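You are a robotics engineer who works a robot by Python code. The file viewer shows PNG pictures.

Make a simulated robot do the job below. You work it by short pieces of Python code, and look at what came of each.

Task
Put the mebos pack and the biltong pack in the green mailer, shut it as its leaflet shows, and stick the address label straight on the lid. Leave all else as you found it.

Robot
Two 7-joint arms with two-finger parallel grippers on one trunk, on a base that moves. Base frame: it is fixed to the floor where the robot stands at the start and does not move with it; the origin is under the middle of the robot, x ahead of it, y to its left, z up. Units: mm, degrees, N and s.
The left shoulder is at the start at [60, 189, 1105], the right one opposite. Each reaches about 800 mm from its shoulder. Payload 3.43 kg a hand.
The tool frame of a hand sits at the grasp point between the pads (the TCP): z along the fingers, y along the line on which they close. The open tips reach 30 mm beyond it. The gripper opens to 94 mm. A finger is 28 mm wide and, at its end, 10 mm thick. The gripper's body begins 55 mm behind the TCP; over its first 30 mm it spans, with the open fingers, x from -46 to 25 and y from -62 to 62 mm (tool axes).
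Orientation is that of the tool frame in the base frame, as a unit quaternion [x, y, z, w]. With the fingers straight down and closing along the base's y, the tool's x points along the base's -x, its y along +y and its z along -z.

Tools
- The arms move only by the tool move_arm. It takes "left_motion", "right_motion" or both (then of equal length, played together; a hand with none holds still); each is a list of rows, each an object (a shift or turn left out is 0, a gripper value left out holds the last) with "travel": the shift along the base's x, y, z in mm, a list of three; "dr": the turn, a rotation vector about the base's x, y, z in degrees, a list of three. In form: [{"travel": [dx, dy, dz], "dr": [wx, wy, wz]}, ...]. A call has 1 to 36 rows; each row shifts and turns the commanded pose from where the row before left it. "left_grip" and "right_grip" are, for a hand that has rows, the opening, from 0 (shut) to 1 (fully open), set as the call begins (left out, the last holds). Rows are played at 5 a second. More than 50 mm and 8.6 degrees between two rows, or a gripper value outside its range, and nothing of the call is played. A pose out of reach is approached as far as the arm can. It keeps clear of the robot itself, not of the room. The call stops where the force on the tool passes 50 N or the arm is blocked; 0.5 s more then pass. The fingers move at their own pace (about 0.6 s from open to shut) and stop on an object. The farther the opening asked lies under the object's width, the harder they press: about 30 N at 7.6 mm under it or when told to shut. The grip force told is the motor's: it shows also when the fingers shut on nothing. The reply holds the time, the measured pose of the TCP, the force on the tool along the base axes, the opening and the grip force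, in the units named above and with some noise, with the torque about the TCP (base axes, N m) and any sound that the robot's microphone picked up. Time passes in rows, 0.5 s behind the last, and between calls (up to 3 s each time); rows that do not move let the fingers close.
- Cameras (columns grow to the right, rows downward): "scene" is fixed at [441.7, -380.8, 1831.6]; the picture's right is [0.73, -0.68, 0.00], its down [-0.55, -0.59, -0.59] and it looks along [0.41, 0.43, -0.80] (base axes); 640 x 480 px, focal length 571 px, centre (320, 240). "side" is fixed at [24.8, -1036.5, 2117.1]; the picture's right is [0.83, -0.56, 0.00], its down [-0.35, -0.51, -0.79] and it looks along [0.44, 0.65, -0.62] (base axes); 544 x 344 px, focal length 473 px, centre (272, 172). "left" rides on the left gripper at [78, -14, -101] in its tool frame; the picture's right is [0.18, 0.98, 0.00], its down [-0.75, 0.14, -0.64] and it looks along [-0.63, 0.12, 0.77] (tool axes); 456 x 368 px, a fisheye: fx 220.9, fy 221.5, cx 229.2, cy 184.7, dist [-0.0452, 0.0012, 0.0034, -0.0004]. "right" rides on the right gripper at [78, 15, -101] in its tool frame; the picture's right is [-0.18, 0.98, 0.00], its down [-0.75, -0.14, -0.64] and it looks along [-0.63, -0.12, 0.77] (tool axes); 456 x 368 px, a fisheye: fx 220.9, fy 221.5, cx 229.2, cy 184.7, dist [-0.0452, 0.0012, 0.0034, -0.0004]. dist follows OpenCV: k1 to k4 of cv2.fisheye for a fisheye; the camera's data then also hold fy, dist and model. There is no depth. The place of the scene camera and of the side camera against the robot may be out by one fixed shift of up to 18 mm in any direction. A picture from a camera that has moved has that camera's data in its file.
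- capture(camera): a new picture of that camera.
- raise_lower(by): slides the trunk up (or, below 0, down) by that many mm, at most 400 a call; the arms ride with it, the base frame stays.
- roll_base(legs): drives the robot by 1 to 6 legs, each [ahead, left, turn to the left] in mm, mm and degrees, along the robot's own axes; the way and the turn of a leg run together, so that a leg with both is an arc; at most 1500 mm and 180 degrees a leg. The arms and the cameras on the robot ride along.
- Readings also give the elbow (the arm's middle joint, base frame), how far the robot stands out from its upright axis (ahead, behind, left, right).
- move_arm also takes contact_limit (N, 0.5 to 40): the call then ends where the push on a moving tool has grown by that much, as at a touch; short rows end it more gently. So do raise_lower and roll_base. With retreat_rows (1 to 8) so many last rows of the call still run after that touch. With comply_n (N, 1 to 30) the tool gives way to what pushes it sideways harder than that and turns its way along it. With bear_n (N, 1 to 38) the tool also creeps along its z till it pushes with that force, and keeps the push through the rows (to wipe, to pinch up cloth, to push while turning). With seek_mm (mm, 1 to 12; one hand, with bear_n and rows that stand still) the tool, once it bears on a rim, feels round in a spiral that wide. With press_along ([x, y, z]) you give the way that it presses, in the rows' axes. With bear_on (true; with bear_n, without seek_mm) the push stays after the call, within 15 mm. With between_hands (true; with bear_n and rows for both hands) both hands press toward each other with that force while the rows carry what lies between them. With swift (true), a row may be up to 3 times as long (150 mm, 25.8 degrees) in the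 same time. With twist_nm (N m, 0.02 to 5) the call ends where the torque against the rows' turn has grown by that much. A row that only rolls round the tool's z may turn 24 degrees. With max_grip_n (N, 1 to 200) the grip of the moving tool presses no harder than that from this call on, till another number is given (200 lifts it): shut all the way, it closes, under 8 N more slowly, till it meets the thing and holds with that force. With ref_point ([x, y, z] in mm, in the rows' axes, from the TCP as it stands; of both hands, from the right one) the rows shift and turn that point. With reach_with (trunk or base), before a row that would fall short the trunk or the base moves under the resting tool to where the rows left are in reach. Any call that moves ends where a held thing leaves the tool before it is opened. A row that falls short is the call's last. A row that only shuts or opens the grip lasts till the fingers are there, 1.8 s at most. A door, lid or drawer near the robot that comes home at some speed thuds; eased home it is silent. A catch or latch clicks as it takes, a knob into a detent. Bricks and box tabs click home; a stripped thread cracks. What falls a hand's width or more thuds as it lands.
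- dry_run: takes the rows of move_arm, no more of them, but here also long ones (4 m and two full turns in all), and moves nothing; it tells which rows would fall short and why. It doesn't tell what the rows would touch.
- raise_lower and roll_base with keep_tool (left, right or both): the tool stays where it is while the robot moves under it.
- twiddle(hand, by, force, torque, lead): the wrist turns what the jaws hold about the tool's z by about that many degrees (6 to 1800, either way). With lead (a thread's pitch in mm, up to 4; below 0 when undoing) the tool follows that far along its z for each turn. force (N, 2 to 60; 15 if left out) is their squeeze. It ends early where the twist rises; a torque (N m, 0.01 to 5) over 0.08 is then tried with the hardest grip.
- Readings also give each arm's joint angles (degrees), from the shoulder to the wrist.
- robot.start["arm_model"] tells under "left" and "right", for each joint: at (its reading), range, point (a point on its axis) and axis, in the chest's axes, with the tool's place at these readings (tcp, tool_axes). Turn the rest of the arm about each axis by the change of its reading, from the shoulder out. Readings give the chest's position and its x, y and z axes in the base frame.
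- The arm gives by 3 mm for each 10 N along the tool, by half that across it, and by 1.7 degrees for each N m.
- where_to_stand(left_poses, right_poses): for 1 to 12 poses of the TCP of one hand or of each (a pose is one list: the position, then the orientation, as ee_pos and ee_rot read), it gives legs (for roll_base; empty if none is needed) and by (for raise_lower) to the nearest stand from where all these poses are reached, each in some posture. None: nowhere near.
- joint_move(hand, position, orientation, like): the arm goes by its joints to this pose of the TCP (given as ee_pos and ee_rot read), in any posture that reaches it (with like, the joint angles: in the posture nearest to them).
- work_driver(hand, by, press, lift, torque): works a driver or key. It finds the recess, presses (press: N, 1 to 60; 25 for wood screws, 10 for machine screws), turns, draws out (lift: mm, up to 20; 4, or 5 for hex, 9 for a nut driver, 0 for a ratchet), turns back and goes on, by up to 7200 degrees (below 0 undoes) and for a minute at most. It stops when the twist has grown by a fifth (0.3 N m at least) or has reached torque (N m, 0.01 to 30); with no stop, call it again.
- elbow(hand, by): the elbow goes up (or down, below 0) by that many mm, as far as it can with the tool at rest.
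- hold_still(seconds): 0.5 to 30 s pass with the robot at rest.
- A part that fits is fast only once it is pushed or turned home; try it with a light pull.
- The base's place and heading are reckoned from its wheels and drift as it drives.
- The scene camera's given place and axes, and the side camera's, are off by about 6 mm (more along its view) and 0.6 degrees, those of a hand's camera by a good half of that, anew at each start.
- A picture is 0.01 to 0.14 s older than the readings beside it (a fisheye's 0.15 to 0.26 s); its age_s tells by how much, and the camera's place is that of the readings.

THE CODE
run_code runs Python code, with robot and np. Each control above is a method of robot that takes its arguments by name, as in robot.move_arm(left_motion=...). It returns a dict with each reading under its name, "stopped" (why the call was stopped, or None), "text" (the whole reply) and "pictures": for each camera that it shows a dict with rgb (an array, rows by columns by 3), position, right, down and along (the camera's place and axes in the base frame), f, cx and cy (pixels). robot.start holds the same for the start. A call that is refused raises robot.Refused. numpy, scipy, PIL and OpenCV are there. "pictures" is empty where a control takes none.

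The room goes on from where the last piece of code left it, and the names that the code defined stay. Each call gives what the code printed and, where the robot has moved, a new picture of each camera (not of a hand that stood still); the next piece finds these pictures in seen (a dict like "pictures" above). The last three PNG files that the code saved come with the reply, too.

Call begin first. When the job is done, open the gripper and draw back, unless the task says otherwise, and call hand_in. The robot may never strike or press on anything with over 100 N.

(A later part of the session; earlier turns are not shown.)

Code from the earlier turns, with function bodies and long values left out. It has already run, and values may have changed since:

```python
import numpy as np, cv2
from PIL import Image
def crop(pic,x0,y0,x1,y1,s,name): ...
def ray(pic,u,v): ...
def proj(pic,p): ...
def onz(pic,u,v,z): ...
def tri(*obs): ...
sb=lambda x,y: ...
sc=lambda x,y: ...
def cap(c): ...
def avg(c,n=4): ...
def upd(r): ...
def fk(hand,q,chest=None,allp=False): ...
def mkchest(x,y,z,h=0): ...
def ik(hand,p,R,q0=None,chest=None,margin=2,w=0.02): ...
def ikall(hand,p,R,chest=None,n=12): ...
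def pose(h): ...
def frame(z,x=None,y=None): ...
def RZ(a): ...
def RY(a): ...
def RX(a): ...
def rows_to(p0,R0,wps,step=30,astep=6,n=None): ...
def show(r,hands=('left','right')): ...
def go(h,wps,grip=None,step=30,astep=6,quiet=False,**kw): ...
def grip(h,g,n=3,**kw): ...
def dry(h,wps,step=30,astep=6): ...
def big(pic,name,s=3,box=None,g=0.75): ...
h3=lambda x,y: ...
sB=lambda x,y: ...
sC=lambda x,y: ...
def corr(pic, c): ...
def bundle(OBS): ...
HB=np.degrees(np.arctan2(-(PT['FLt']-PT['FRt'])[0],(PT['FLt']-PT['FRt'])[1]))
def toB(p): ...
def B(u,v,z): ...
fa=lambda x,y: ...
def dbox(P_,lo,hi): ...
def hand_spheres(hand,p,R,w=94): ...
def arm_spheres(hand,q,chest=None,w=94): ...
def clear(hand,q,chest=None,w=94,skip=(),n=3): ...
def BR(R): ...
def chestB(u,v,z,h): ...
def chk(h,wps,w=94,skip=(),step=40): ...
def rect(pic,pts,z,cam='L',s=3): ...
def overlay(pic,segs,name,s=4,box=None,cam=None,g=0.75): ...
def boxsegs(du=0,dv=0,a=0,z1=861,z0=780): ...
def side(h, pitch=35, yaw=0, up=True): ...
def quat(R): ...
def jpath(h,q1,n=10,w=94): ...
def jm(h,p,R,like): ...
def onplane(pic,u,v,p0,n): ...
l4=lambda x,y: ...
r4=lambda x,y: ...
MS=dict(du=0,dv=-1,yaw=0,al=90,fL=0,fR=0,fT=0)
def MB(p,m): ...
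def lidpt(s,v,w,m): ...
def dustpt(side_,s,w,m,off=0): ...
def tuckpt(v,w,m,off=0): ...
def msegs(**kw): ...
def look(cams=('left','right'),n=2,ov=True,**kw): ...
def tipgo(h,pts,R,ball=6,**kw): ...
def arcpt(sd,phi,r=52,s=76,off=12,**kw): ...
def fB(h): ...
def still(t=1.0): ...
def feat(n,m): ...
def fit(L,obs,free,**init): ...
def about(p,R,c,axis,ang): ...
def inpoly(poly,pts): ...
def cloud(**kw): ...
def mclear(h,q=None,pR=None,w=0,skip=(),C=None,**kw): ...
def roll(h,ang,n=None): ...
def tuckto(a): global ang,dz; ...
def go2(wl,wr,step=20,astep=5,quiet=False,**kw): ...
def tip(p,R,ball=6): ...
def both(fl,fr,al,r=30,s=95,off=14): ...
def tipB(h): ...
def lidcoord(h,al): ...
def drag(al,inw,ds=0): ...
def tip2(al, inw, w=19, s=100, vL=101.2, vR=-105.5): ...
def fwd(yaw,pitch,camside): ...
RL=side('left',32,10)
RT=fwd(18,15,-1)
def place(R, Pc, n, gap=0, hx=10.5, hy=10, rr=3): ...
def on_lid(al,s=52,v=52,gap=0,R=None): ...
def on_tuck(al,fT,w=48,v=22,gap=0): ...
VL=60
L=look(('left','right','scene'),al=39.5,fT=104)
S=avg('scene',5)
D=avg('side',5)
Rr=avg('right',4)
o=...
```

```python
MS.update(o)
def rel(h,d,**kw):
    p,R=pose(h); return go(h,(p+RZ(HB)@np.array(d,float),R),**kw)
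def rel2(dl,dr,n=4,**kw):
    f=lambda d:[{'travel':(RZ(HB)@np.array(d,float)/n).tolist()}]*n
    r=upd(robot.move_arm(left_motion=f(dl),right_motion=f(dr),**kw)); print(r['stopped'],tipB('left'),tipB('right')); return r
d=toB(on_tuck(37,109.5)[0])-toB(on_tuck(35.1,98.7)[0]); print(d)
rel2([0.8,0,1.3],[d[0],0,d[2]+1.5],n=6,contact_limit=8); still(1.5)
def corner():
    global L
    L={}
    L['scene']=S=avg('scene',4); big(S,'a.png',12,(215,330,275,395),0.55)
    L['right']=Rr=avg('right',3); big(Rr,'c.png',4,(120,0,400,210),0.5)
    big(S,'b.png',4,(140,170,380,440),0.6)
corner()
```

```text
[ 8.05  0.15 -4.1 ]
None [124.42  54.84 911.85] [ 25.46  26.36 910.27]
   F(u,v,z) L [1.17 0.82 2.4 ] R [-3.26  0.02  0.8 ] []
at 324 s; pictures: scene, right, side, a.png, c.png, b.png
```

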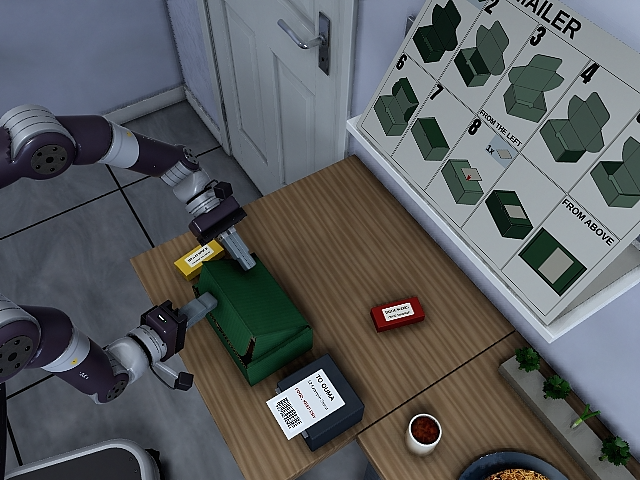

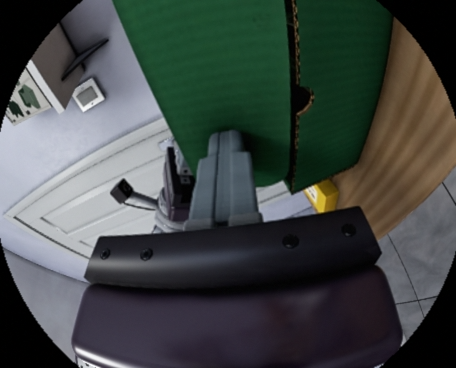

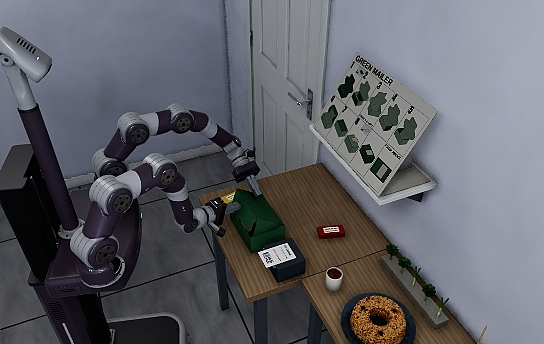

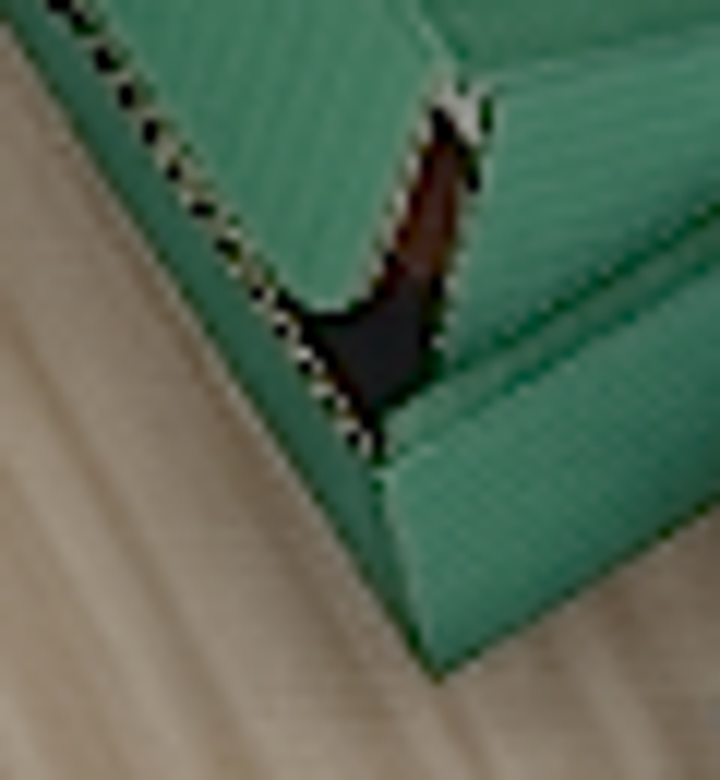

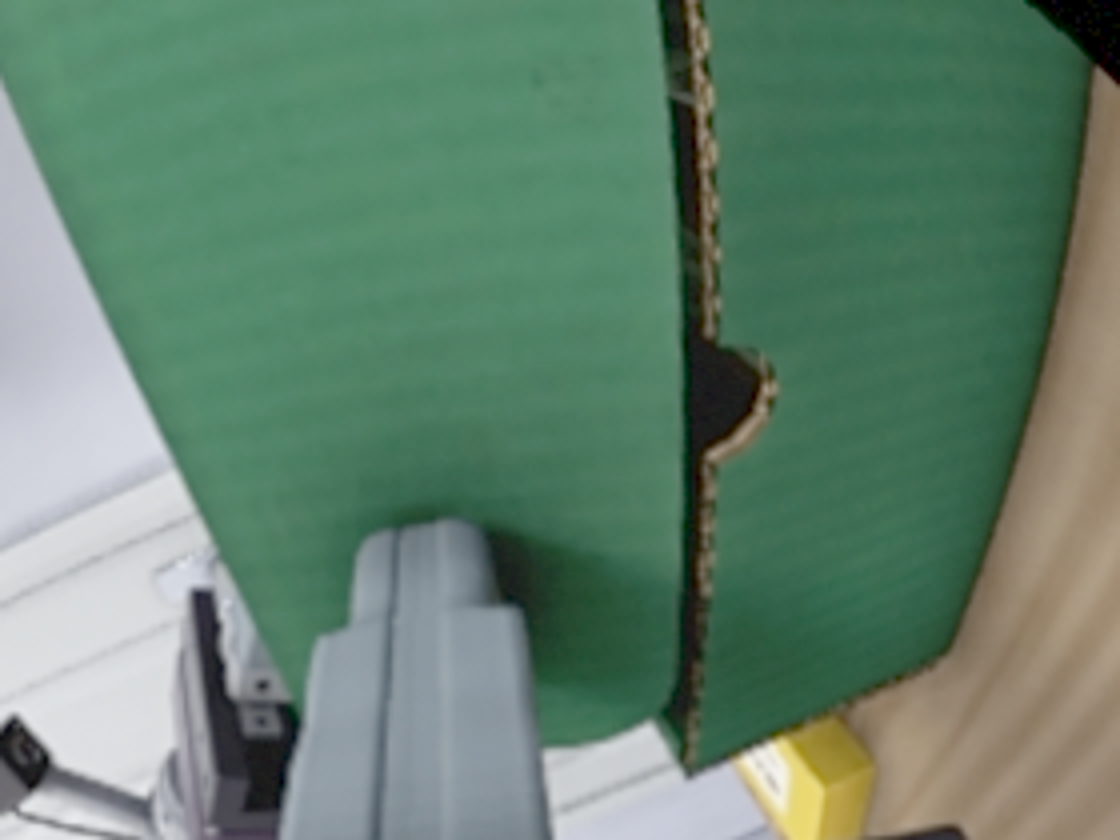

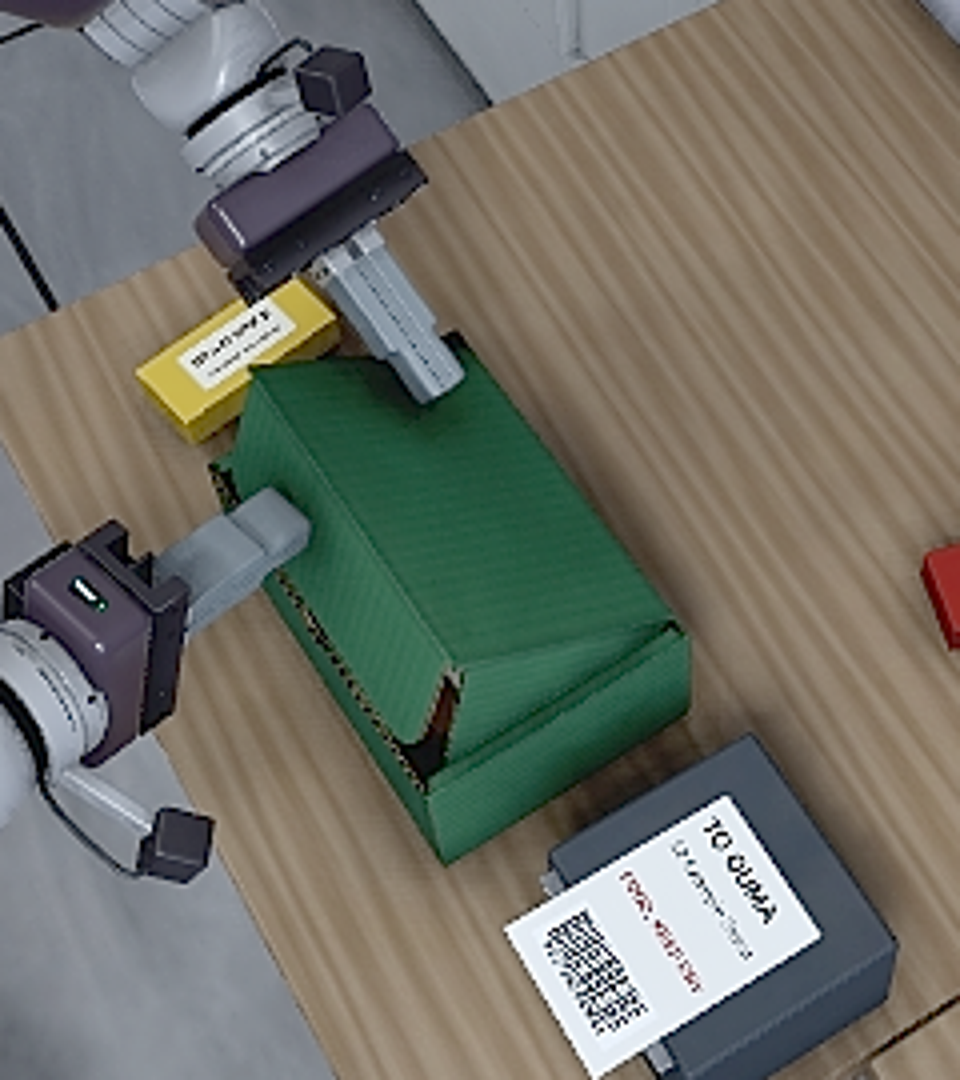

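```python
rel2([0,0,0],[2.2,0,-0.5],n=2,contact_limit=8); still(0.8)
big(avg('scene',3),'d.png',12,(215,330,275,395),0.55)
rel2([-2.4,0,-3.8],[-0.8,0,-11],n=8,contact_limit=6); still(1.5)
corner()
Image.fromarray(np.concatenate([np.array(Image.open('d.png')),np.array(Image.open('a.png'))],1)).save('a.png')
```

```text
None [124.55  54.8  911.69] [ 26.51  25.18 912.31]
   F(u,v,z) L [1.69 0.21 2.2 ] R [-3.17 -0.48  0.5 ] []
None [121.34  55.27 906.09] [ 28.42  24.71 899.41]
   F(u,v,z) L [2.22 0.1  3.4 ] R [-2.77 -1.52  0.6 ] []
at 329 s; pictures: scene, right, left, side, c.png, b.png, a.png
```

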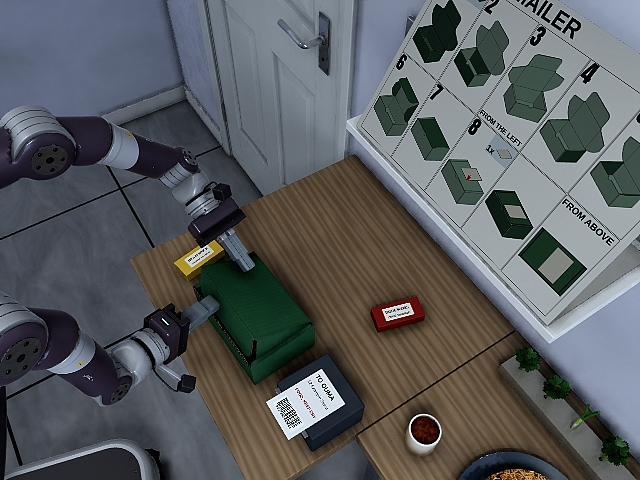

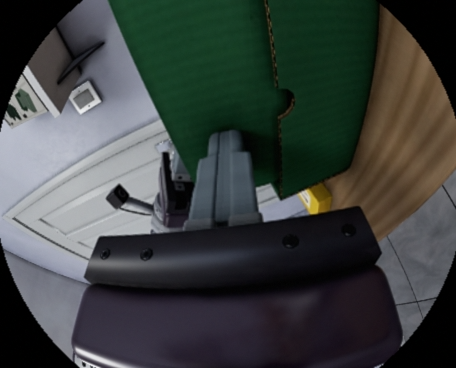

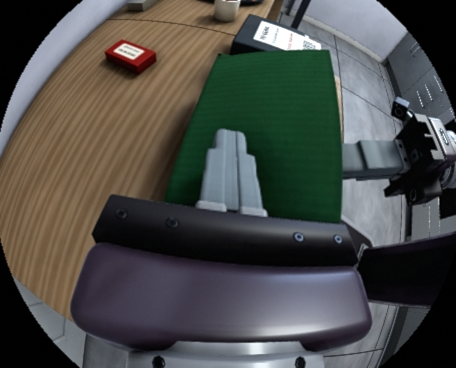

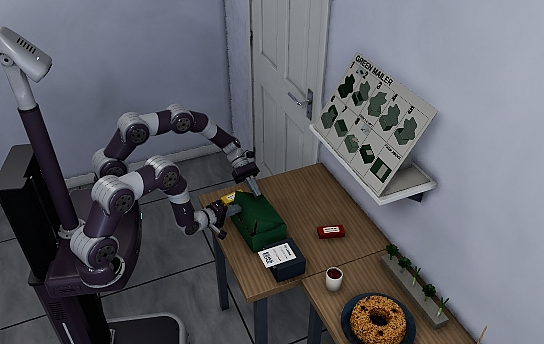

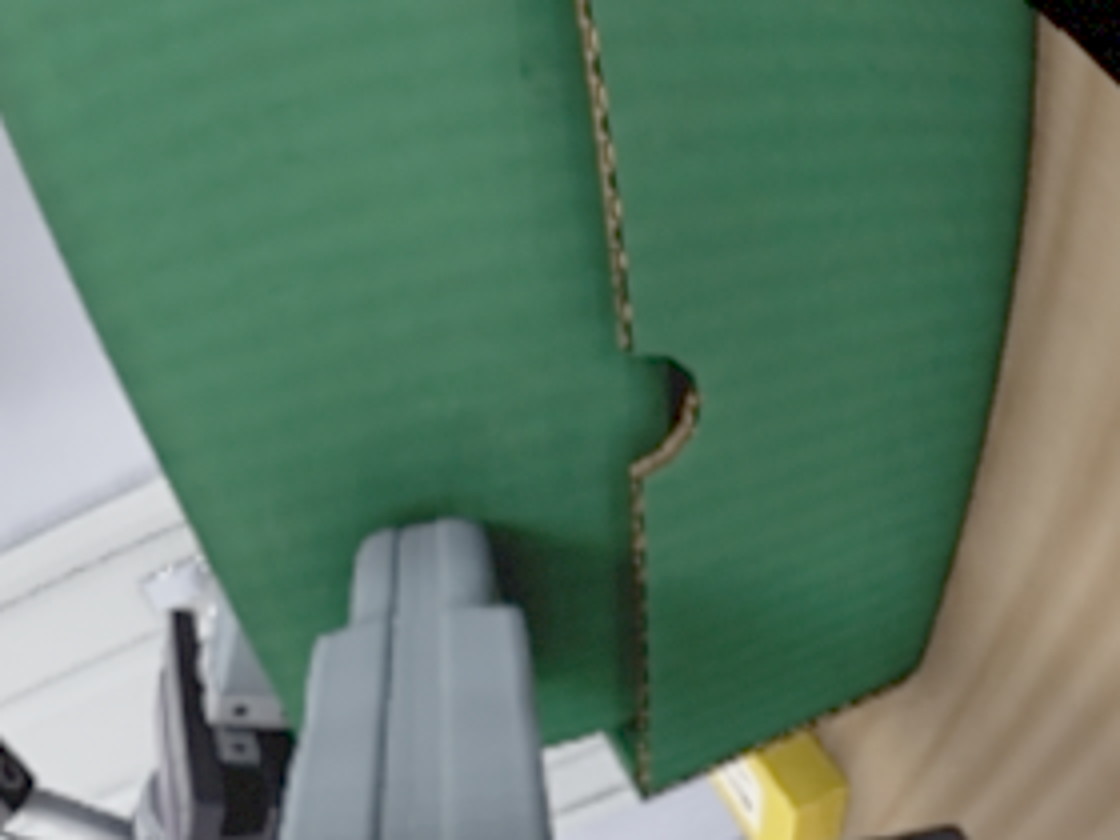

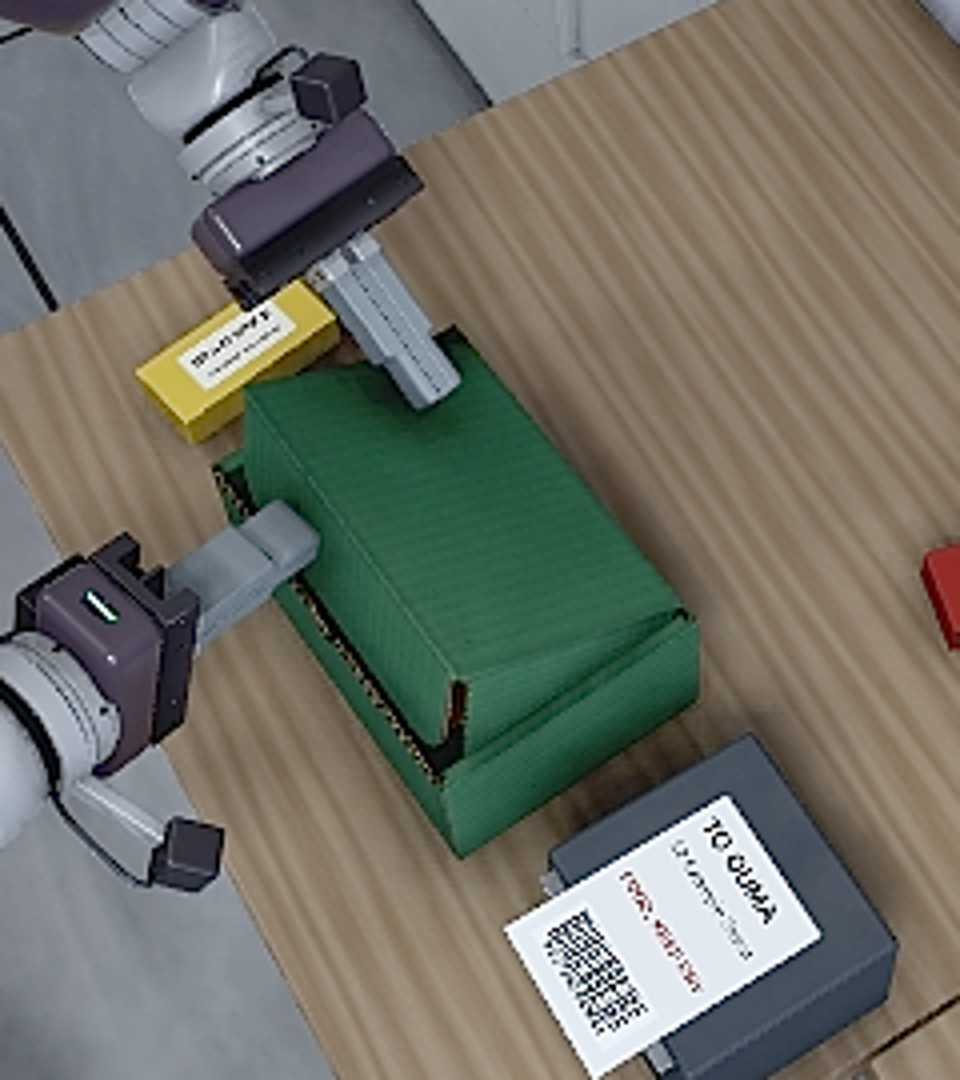

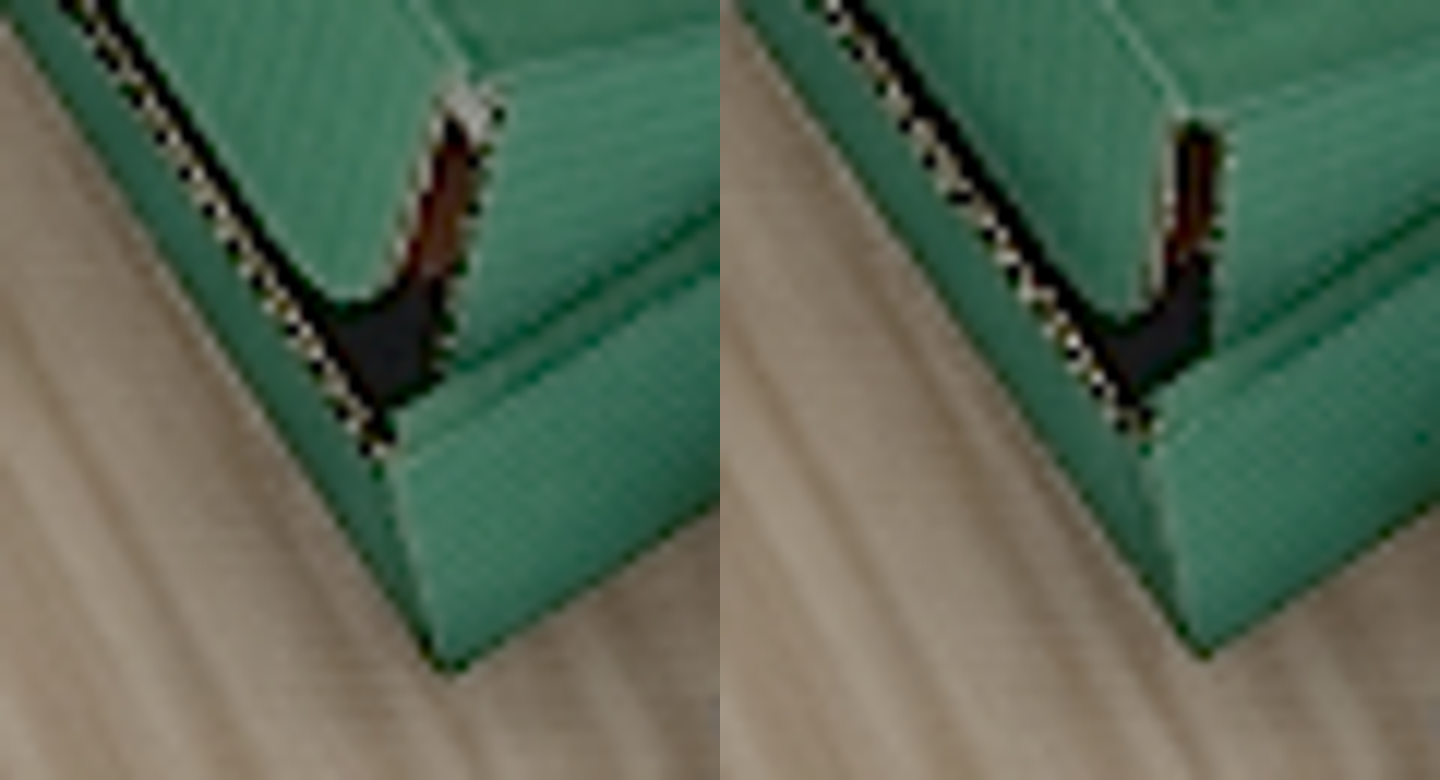

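```python
rel2([-2.2,0,-4.2],[-5,0,-9],n=6,contact_limit=6); still(0.8)
rel2([0,0,0],[-25,0,0],n=6); still(1)
L=look(('left','right','scene'),al=25,fT=104,du=26,yaw=4,dv=1)
```

```text
None [119.57  53.83 903.39] [ 22.7   24.32 891.61]
   F(u,v,z) L [ 3.42 -0.9   2.1 ] R [-2.52 -0.66 -1.1 ] []
None [119.05  53.81 902.93] [ -1.02  26.05 890.17]
   F(u,v,z) L [ 0.98 -1.45  4.  ] R [-0.27  0.36  0.4 ] []
at 334 s; pictures: scene, right, left, side, a.png, b.png, c.png
```

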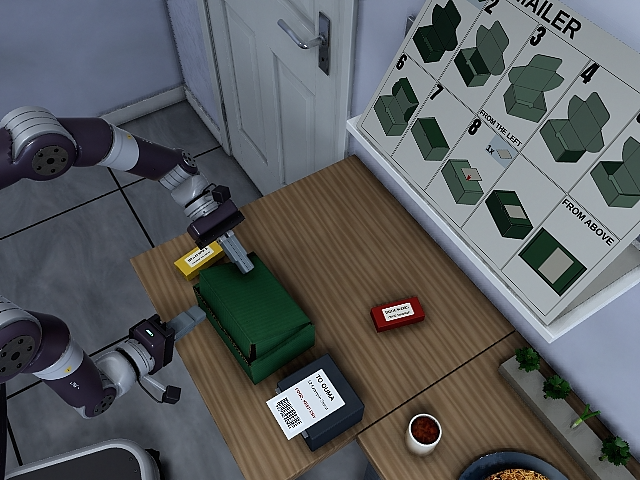

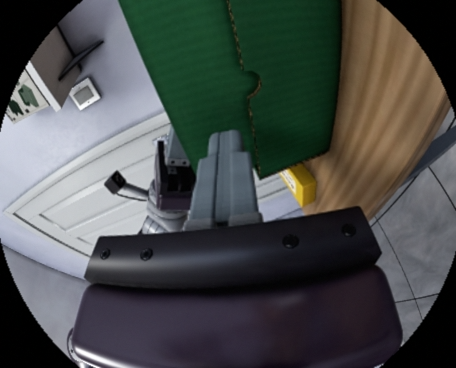

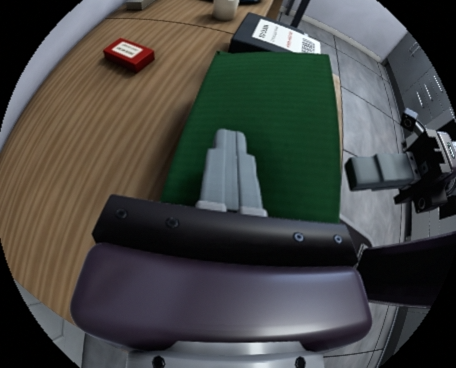

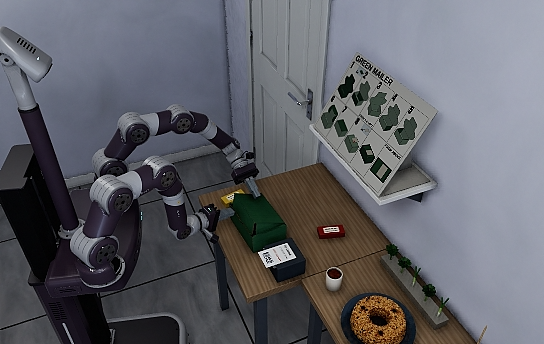

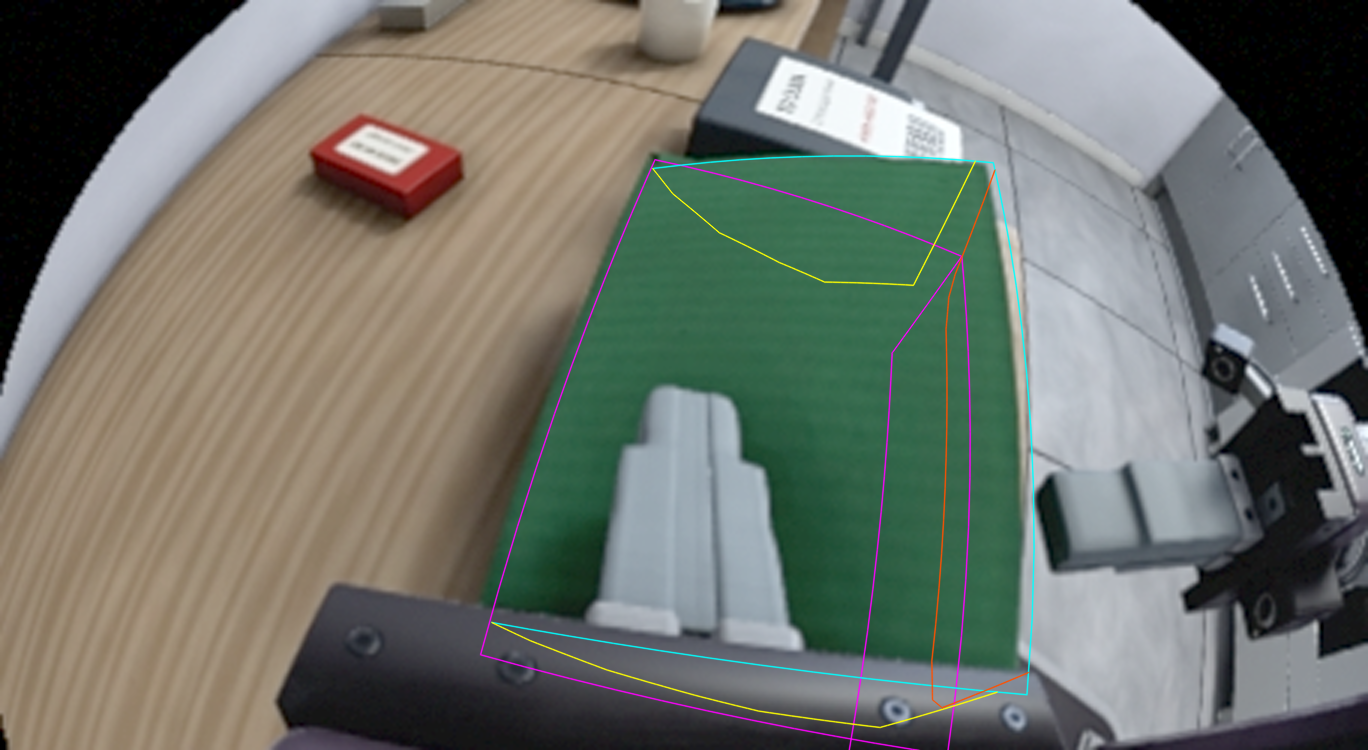

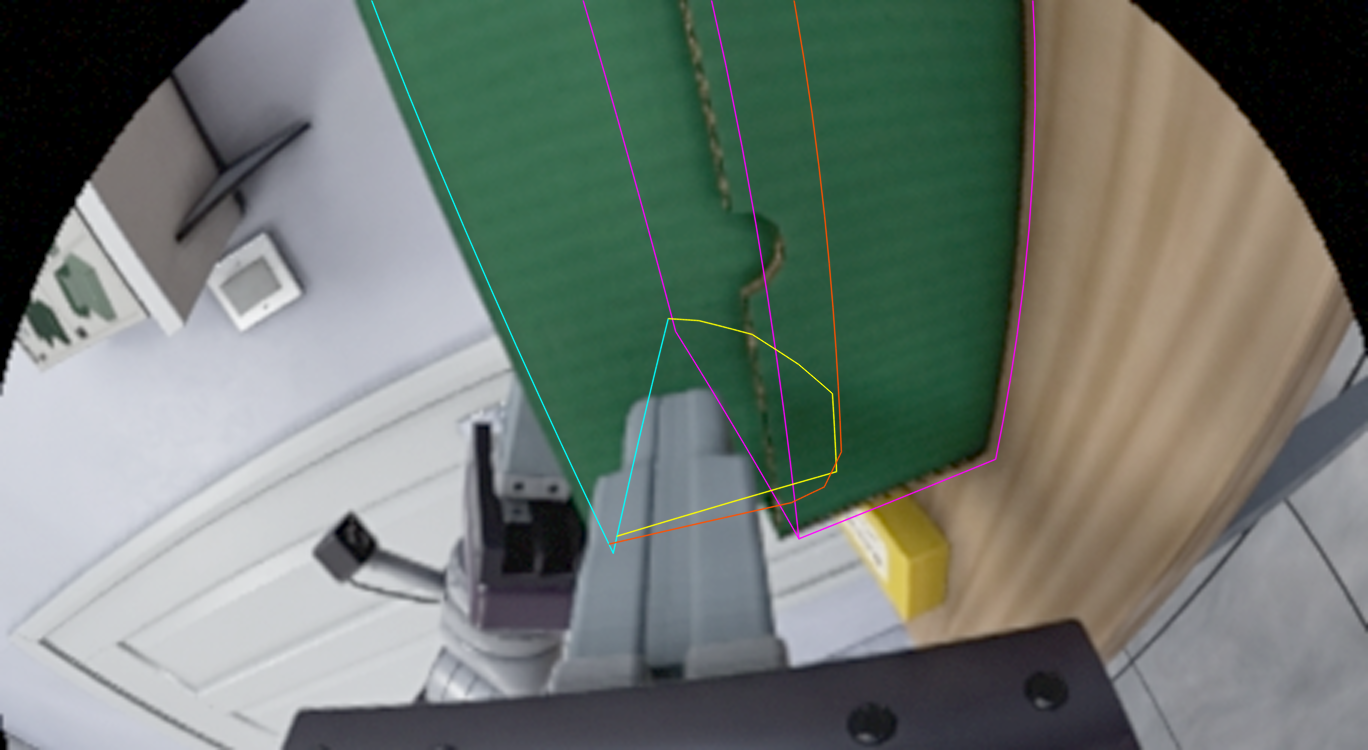

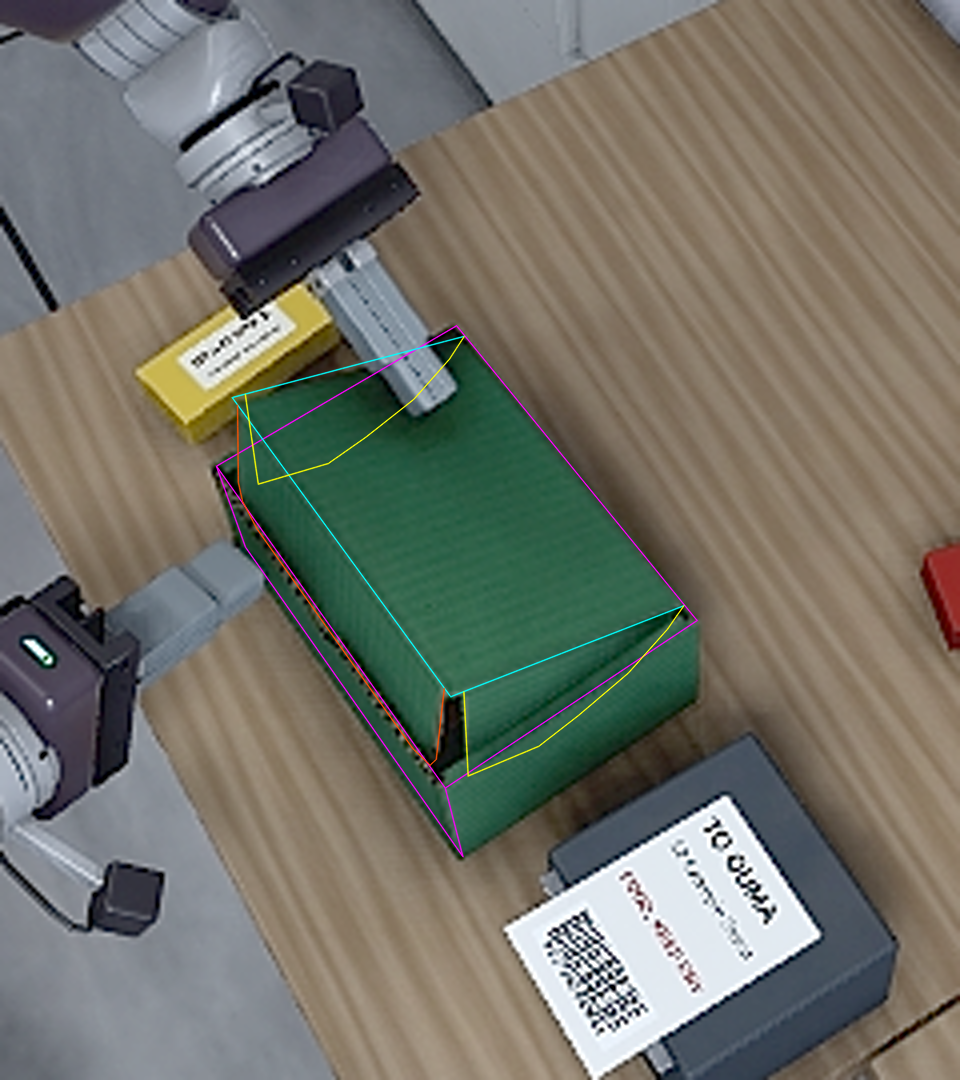

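```python
MS.update(du=26,dv=1,yaw=4,al=26,fT=105)
RD=fwd(15,38,-1)
wp=[(B(-30,10,960),fwd(16,25,-1)),on_lid(26,s=116,v=-5,gap=22,R=RD)]
for w in wp+[on_lid(0,s=116,v=-5,R=RD)]: print(mclear('right',pR=w))
go('right',wp,step=15)
r=go('right',[on_lid(a,s=116,v=-5,R=RD) for a in (26,22,18)],step=3,contact_limit=8); still(1)
rel('left',[0,30,45],step=12,quiet=True)
r=go('right',[on_lid(a,s=116,v=-5,R=RD) for a in (14,10,6)],step=2.5,contact_limit=8); still(1)
L=look(('left','right','scene'),al=6,fT=95)
```

```text
{'dL': 87, 'dR': 120, 'tuck': 49, 'lidp': 49, 'rim': 84}
{'dL': 87, 'dR': 82, 'tuck': 27, 'lidp': 23, 'rim': 85}
{'dL': 81, 'dR': 73, 'tuck': -3, 'lidp': 16, 'rim': 15}
t=336.3 stopped=None
 right p=[656.9  92.3 960.8] z=[ 0.79  0.07 -0.61] x=[-0.02 -0.99 -0.13] F=[0.6, -1.0, 0.4] w=0.1 gf=23.1 q=[-33.7, 27.6, 31.1, 91.3, 6.8, -22.4, -84.9]
t=339.6 stopped=None
 right p=[644.4  97.1 925.1] z=[ 0.79  0.06 -0.62] x=[-0.02 -0.99 -0.13] F=[0.4, -0.7, 2.0] w=0.1 gf=23.2 q=[-34.7, 30.2, 34.0, 91.6, 7.2, -28.0, -84.4]
   F(u,v,z) L [-0.8  -0.04  0.4 ] R [0.18 1.25 0.8 ] []
t=344.7 stopped=None
 right p=[635.8  97.6 903.1] z=[ 0.79  0.07 -0.62] x=[-0.02 -0.99 -0.13] F=[0.2, -1.2, 0.9] w=0.1 gf=23.2 q=[-34.9, 32.6, 35.8, 90.9, 7.0, -31.5, -83.9]
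   F(u,v,z) L [-0.21  0.06  0.  ] R [-0.4  -0.58  0.4 ] []
at 346 s; pictures: scene, right, left, side, a.png, b.png, c.png
```

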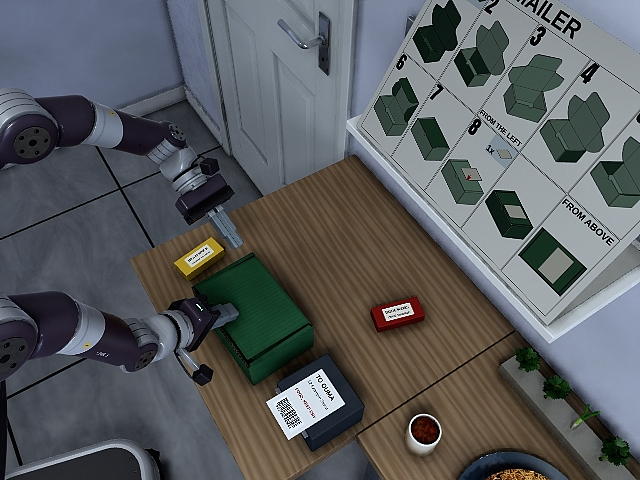

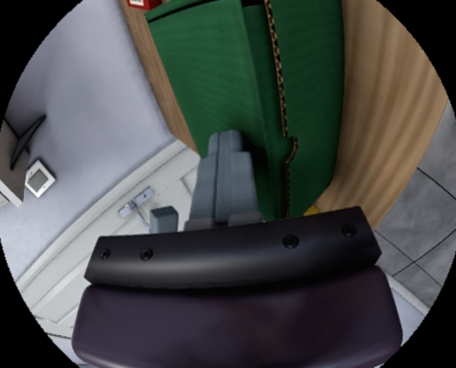

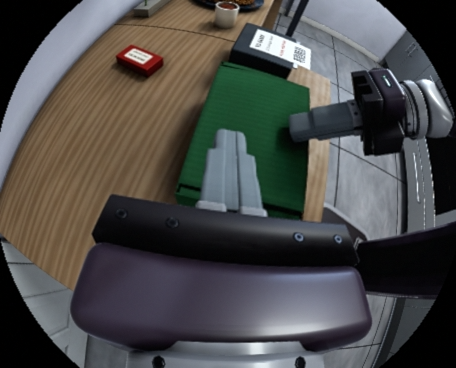

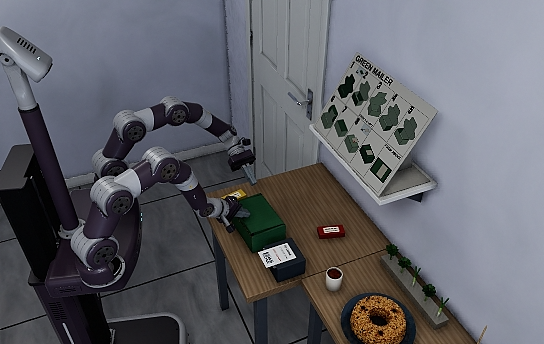

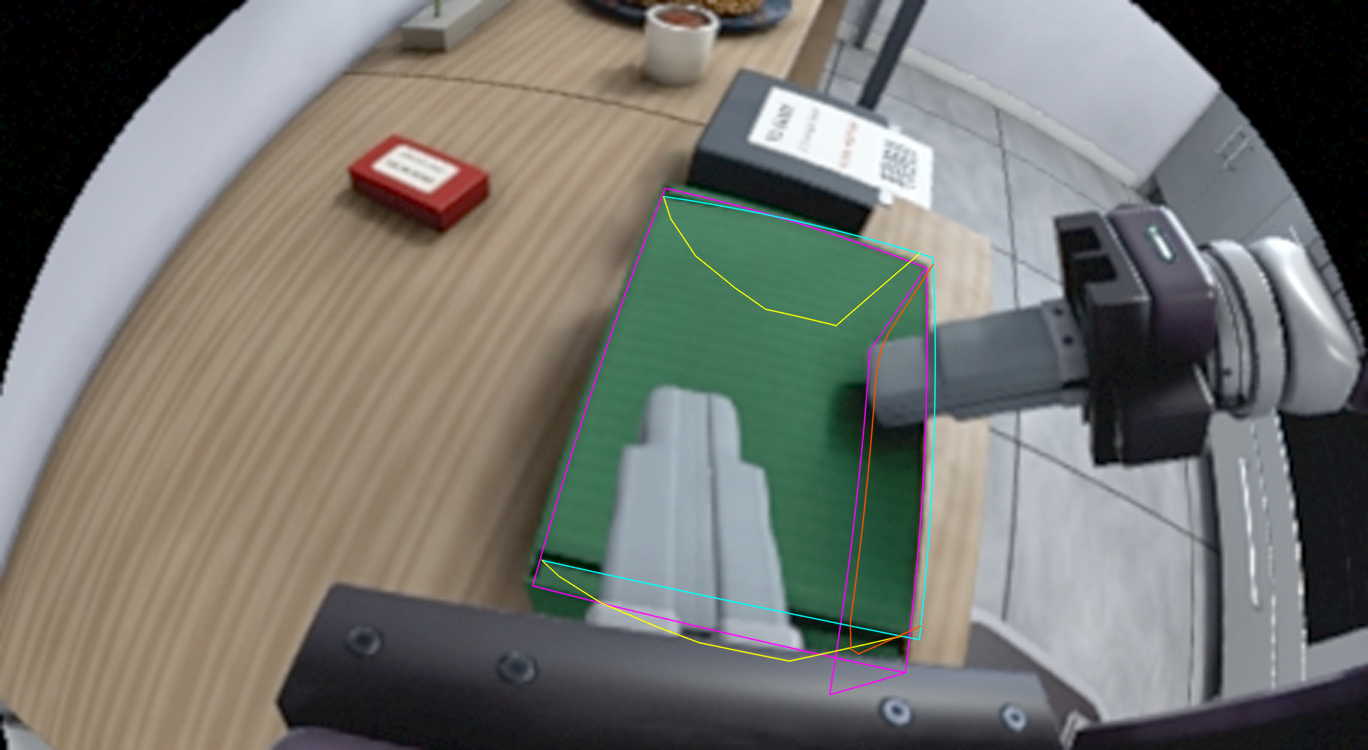

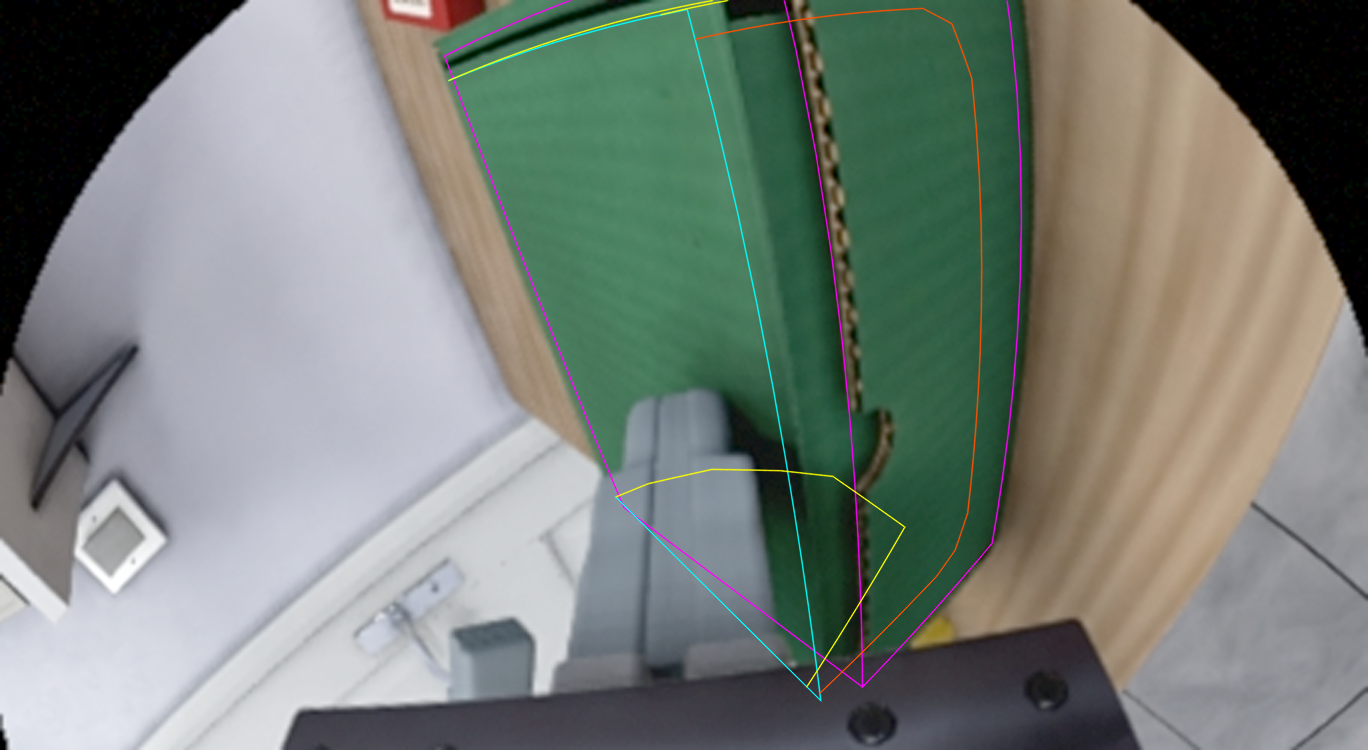

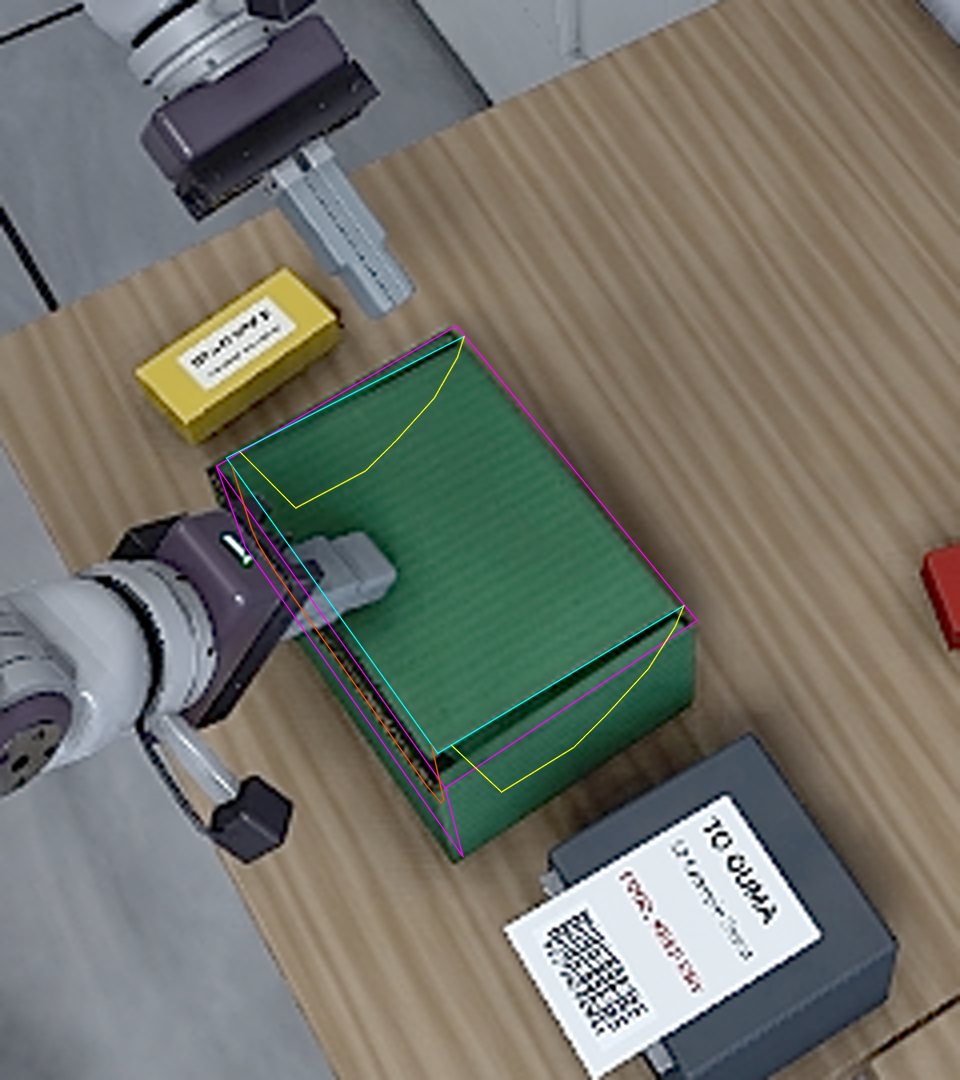

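```python
r=go('right',[on_lid(a,s=116,v=-5,R=RD) for a in (2,0,-2,-4)],step=1.5,contact_limit=6); print(r['text'][-400:]); still(2)
big(avg('right',2),'c.png',3,(0,0,456,250),0.6)
print(toB(pose('right')[0]), toB(on_lid(0,s=116,v=-5,R=RD)[0]))
```

```text
t=349.2 stopped=stopped in row 15 (right hand): the force on the tool changed by as much as was asked; the commanded pose now lies on the row's line, as far along as the tool got
 right p=[636.1  97.7 889.3] z=[ 0.79  0.06 -0.61] x=[-0.02 -0.99 -0.12] F=[-1.6, 0.2, 2.7] w=0.1 gf=23.6 q=[-34.9, 34.6, 36.5, 89.8, 6.7, -33.4, -83.7]
wn, up): [-682.0, 308.0]
robot x, y, heading: [131.9, 224.8, -25.6]
stands out: [586.0, 264.0, 449.0, 279.0]
chest position: [135.3, 221.5, 1109.6]
chest axes: [[0.9009, -0.4341, -0.0015], [0.434, 0.9009, -0.0012], [0.0019, 0.0004, 1.0]]
stopped in row 15 (right hand): the force on the tool changed by as much as was asked; the commanded pose now lies on the row's line, as far along as the tool got
   F(u,v,z) L [-0.35  0.24 -0.1 ] R [2.29 0.82 2.6 ] []
[ 31.54  -7.79 889.2 ] [ 30.54  -8.02 890.69]
at 351 s; pictures: scene, right, side, c.png
```

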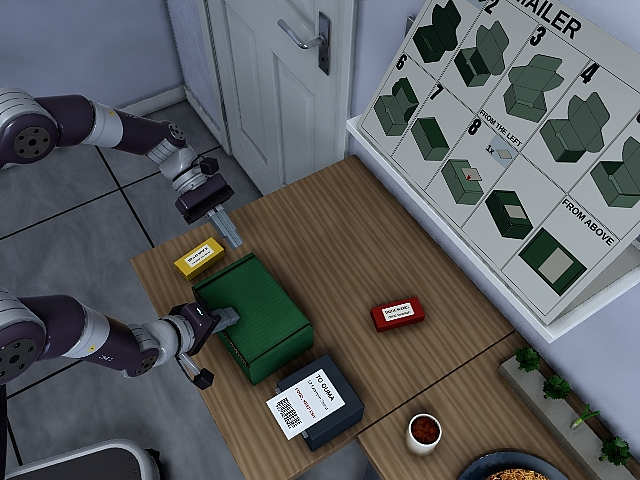

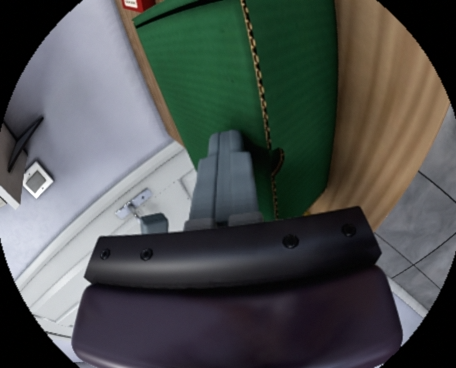

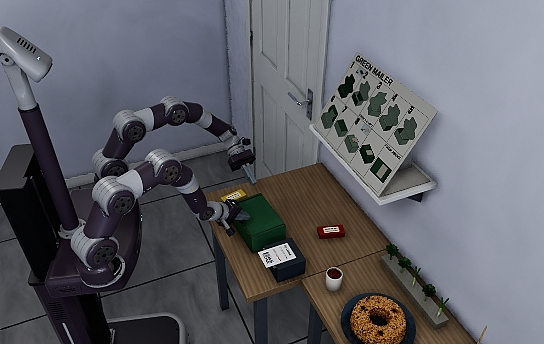

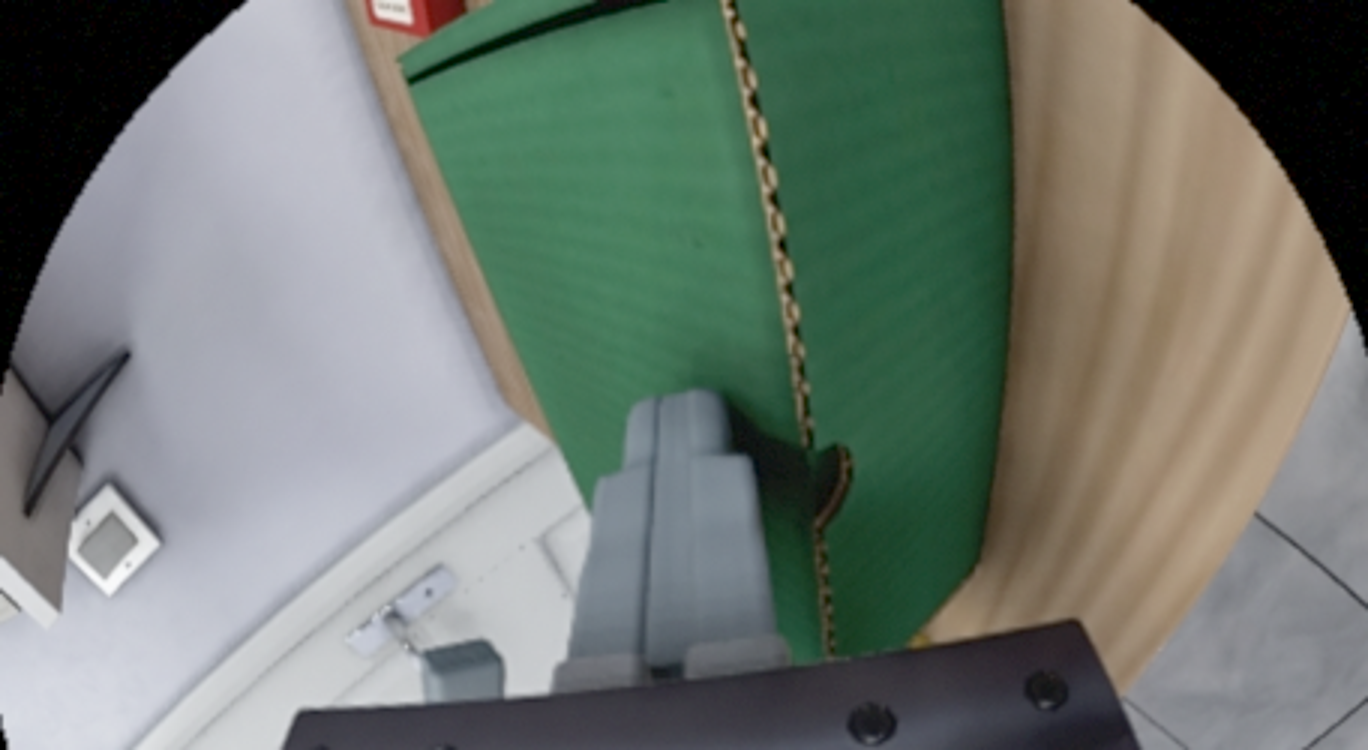

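```python
still(3)
rel('right',[0,0,10],step=2,quiet=True)
rel('right',[-25,0,20],step=10,quiet=True)
big(avg('right',2),'a.png',3,(0,0,456,250),0.6)
still(10)
big(avg('right',2),'b.png',3,(0,0,456,250),0.6)
big(avg('scene',3),'c.png',6,(180,235,330,395),0.6)
```

```text
F(u,v,z) L [-0.09 -0.63  0.8 ] R [1.12 1.12 3.3 ] []
   F(u,v,z) L [-0.42  0.63 -0.1 ] R [ 0.15 -1.4  -0.1 ] []
at 367 s; pictures: scene, right, side, a.png, b.png, c.png
```

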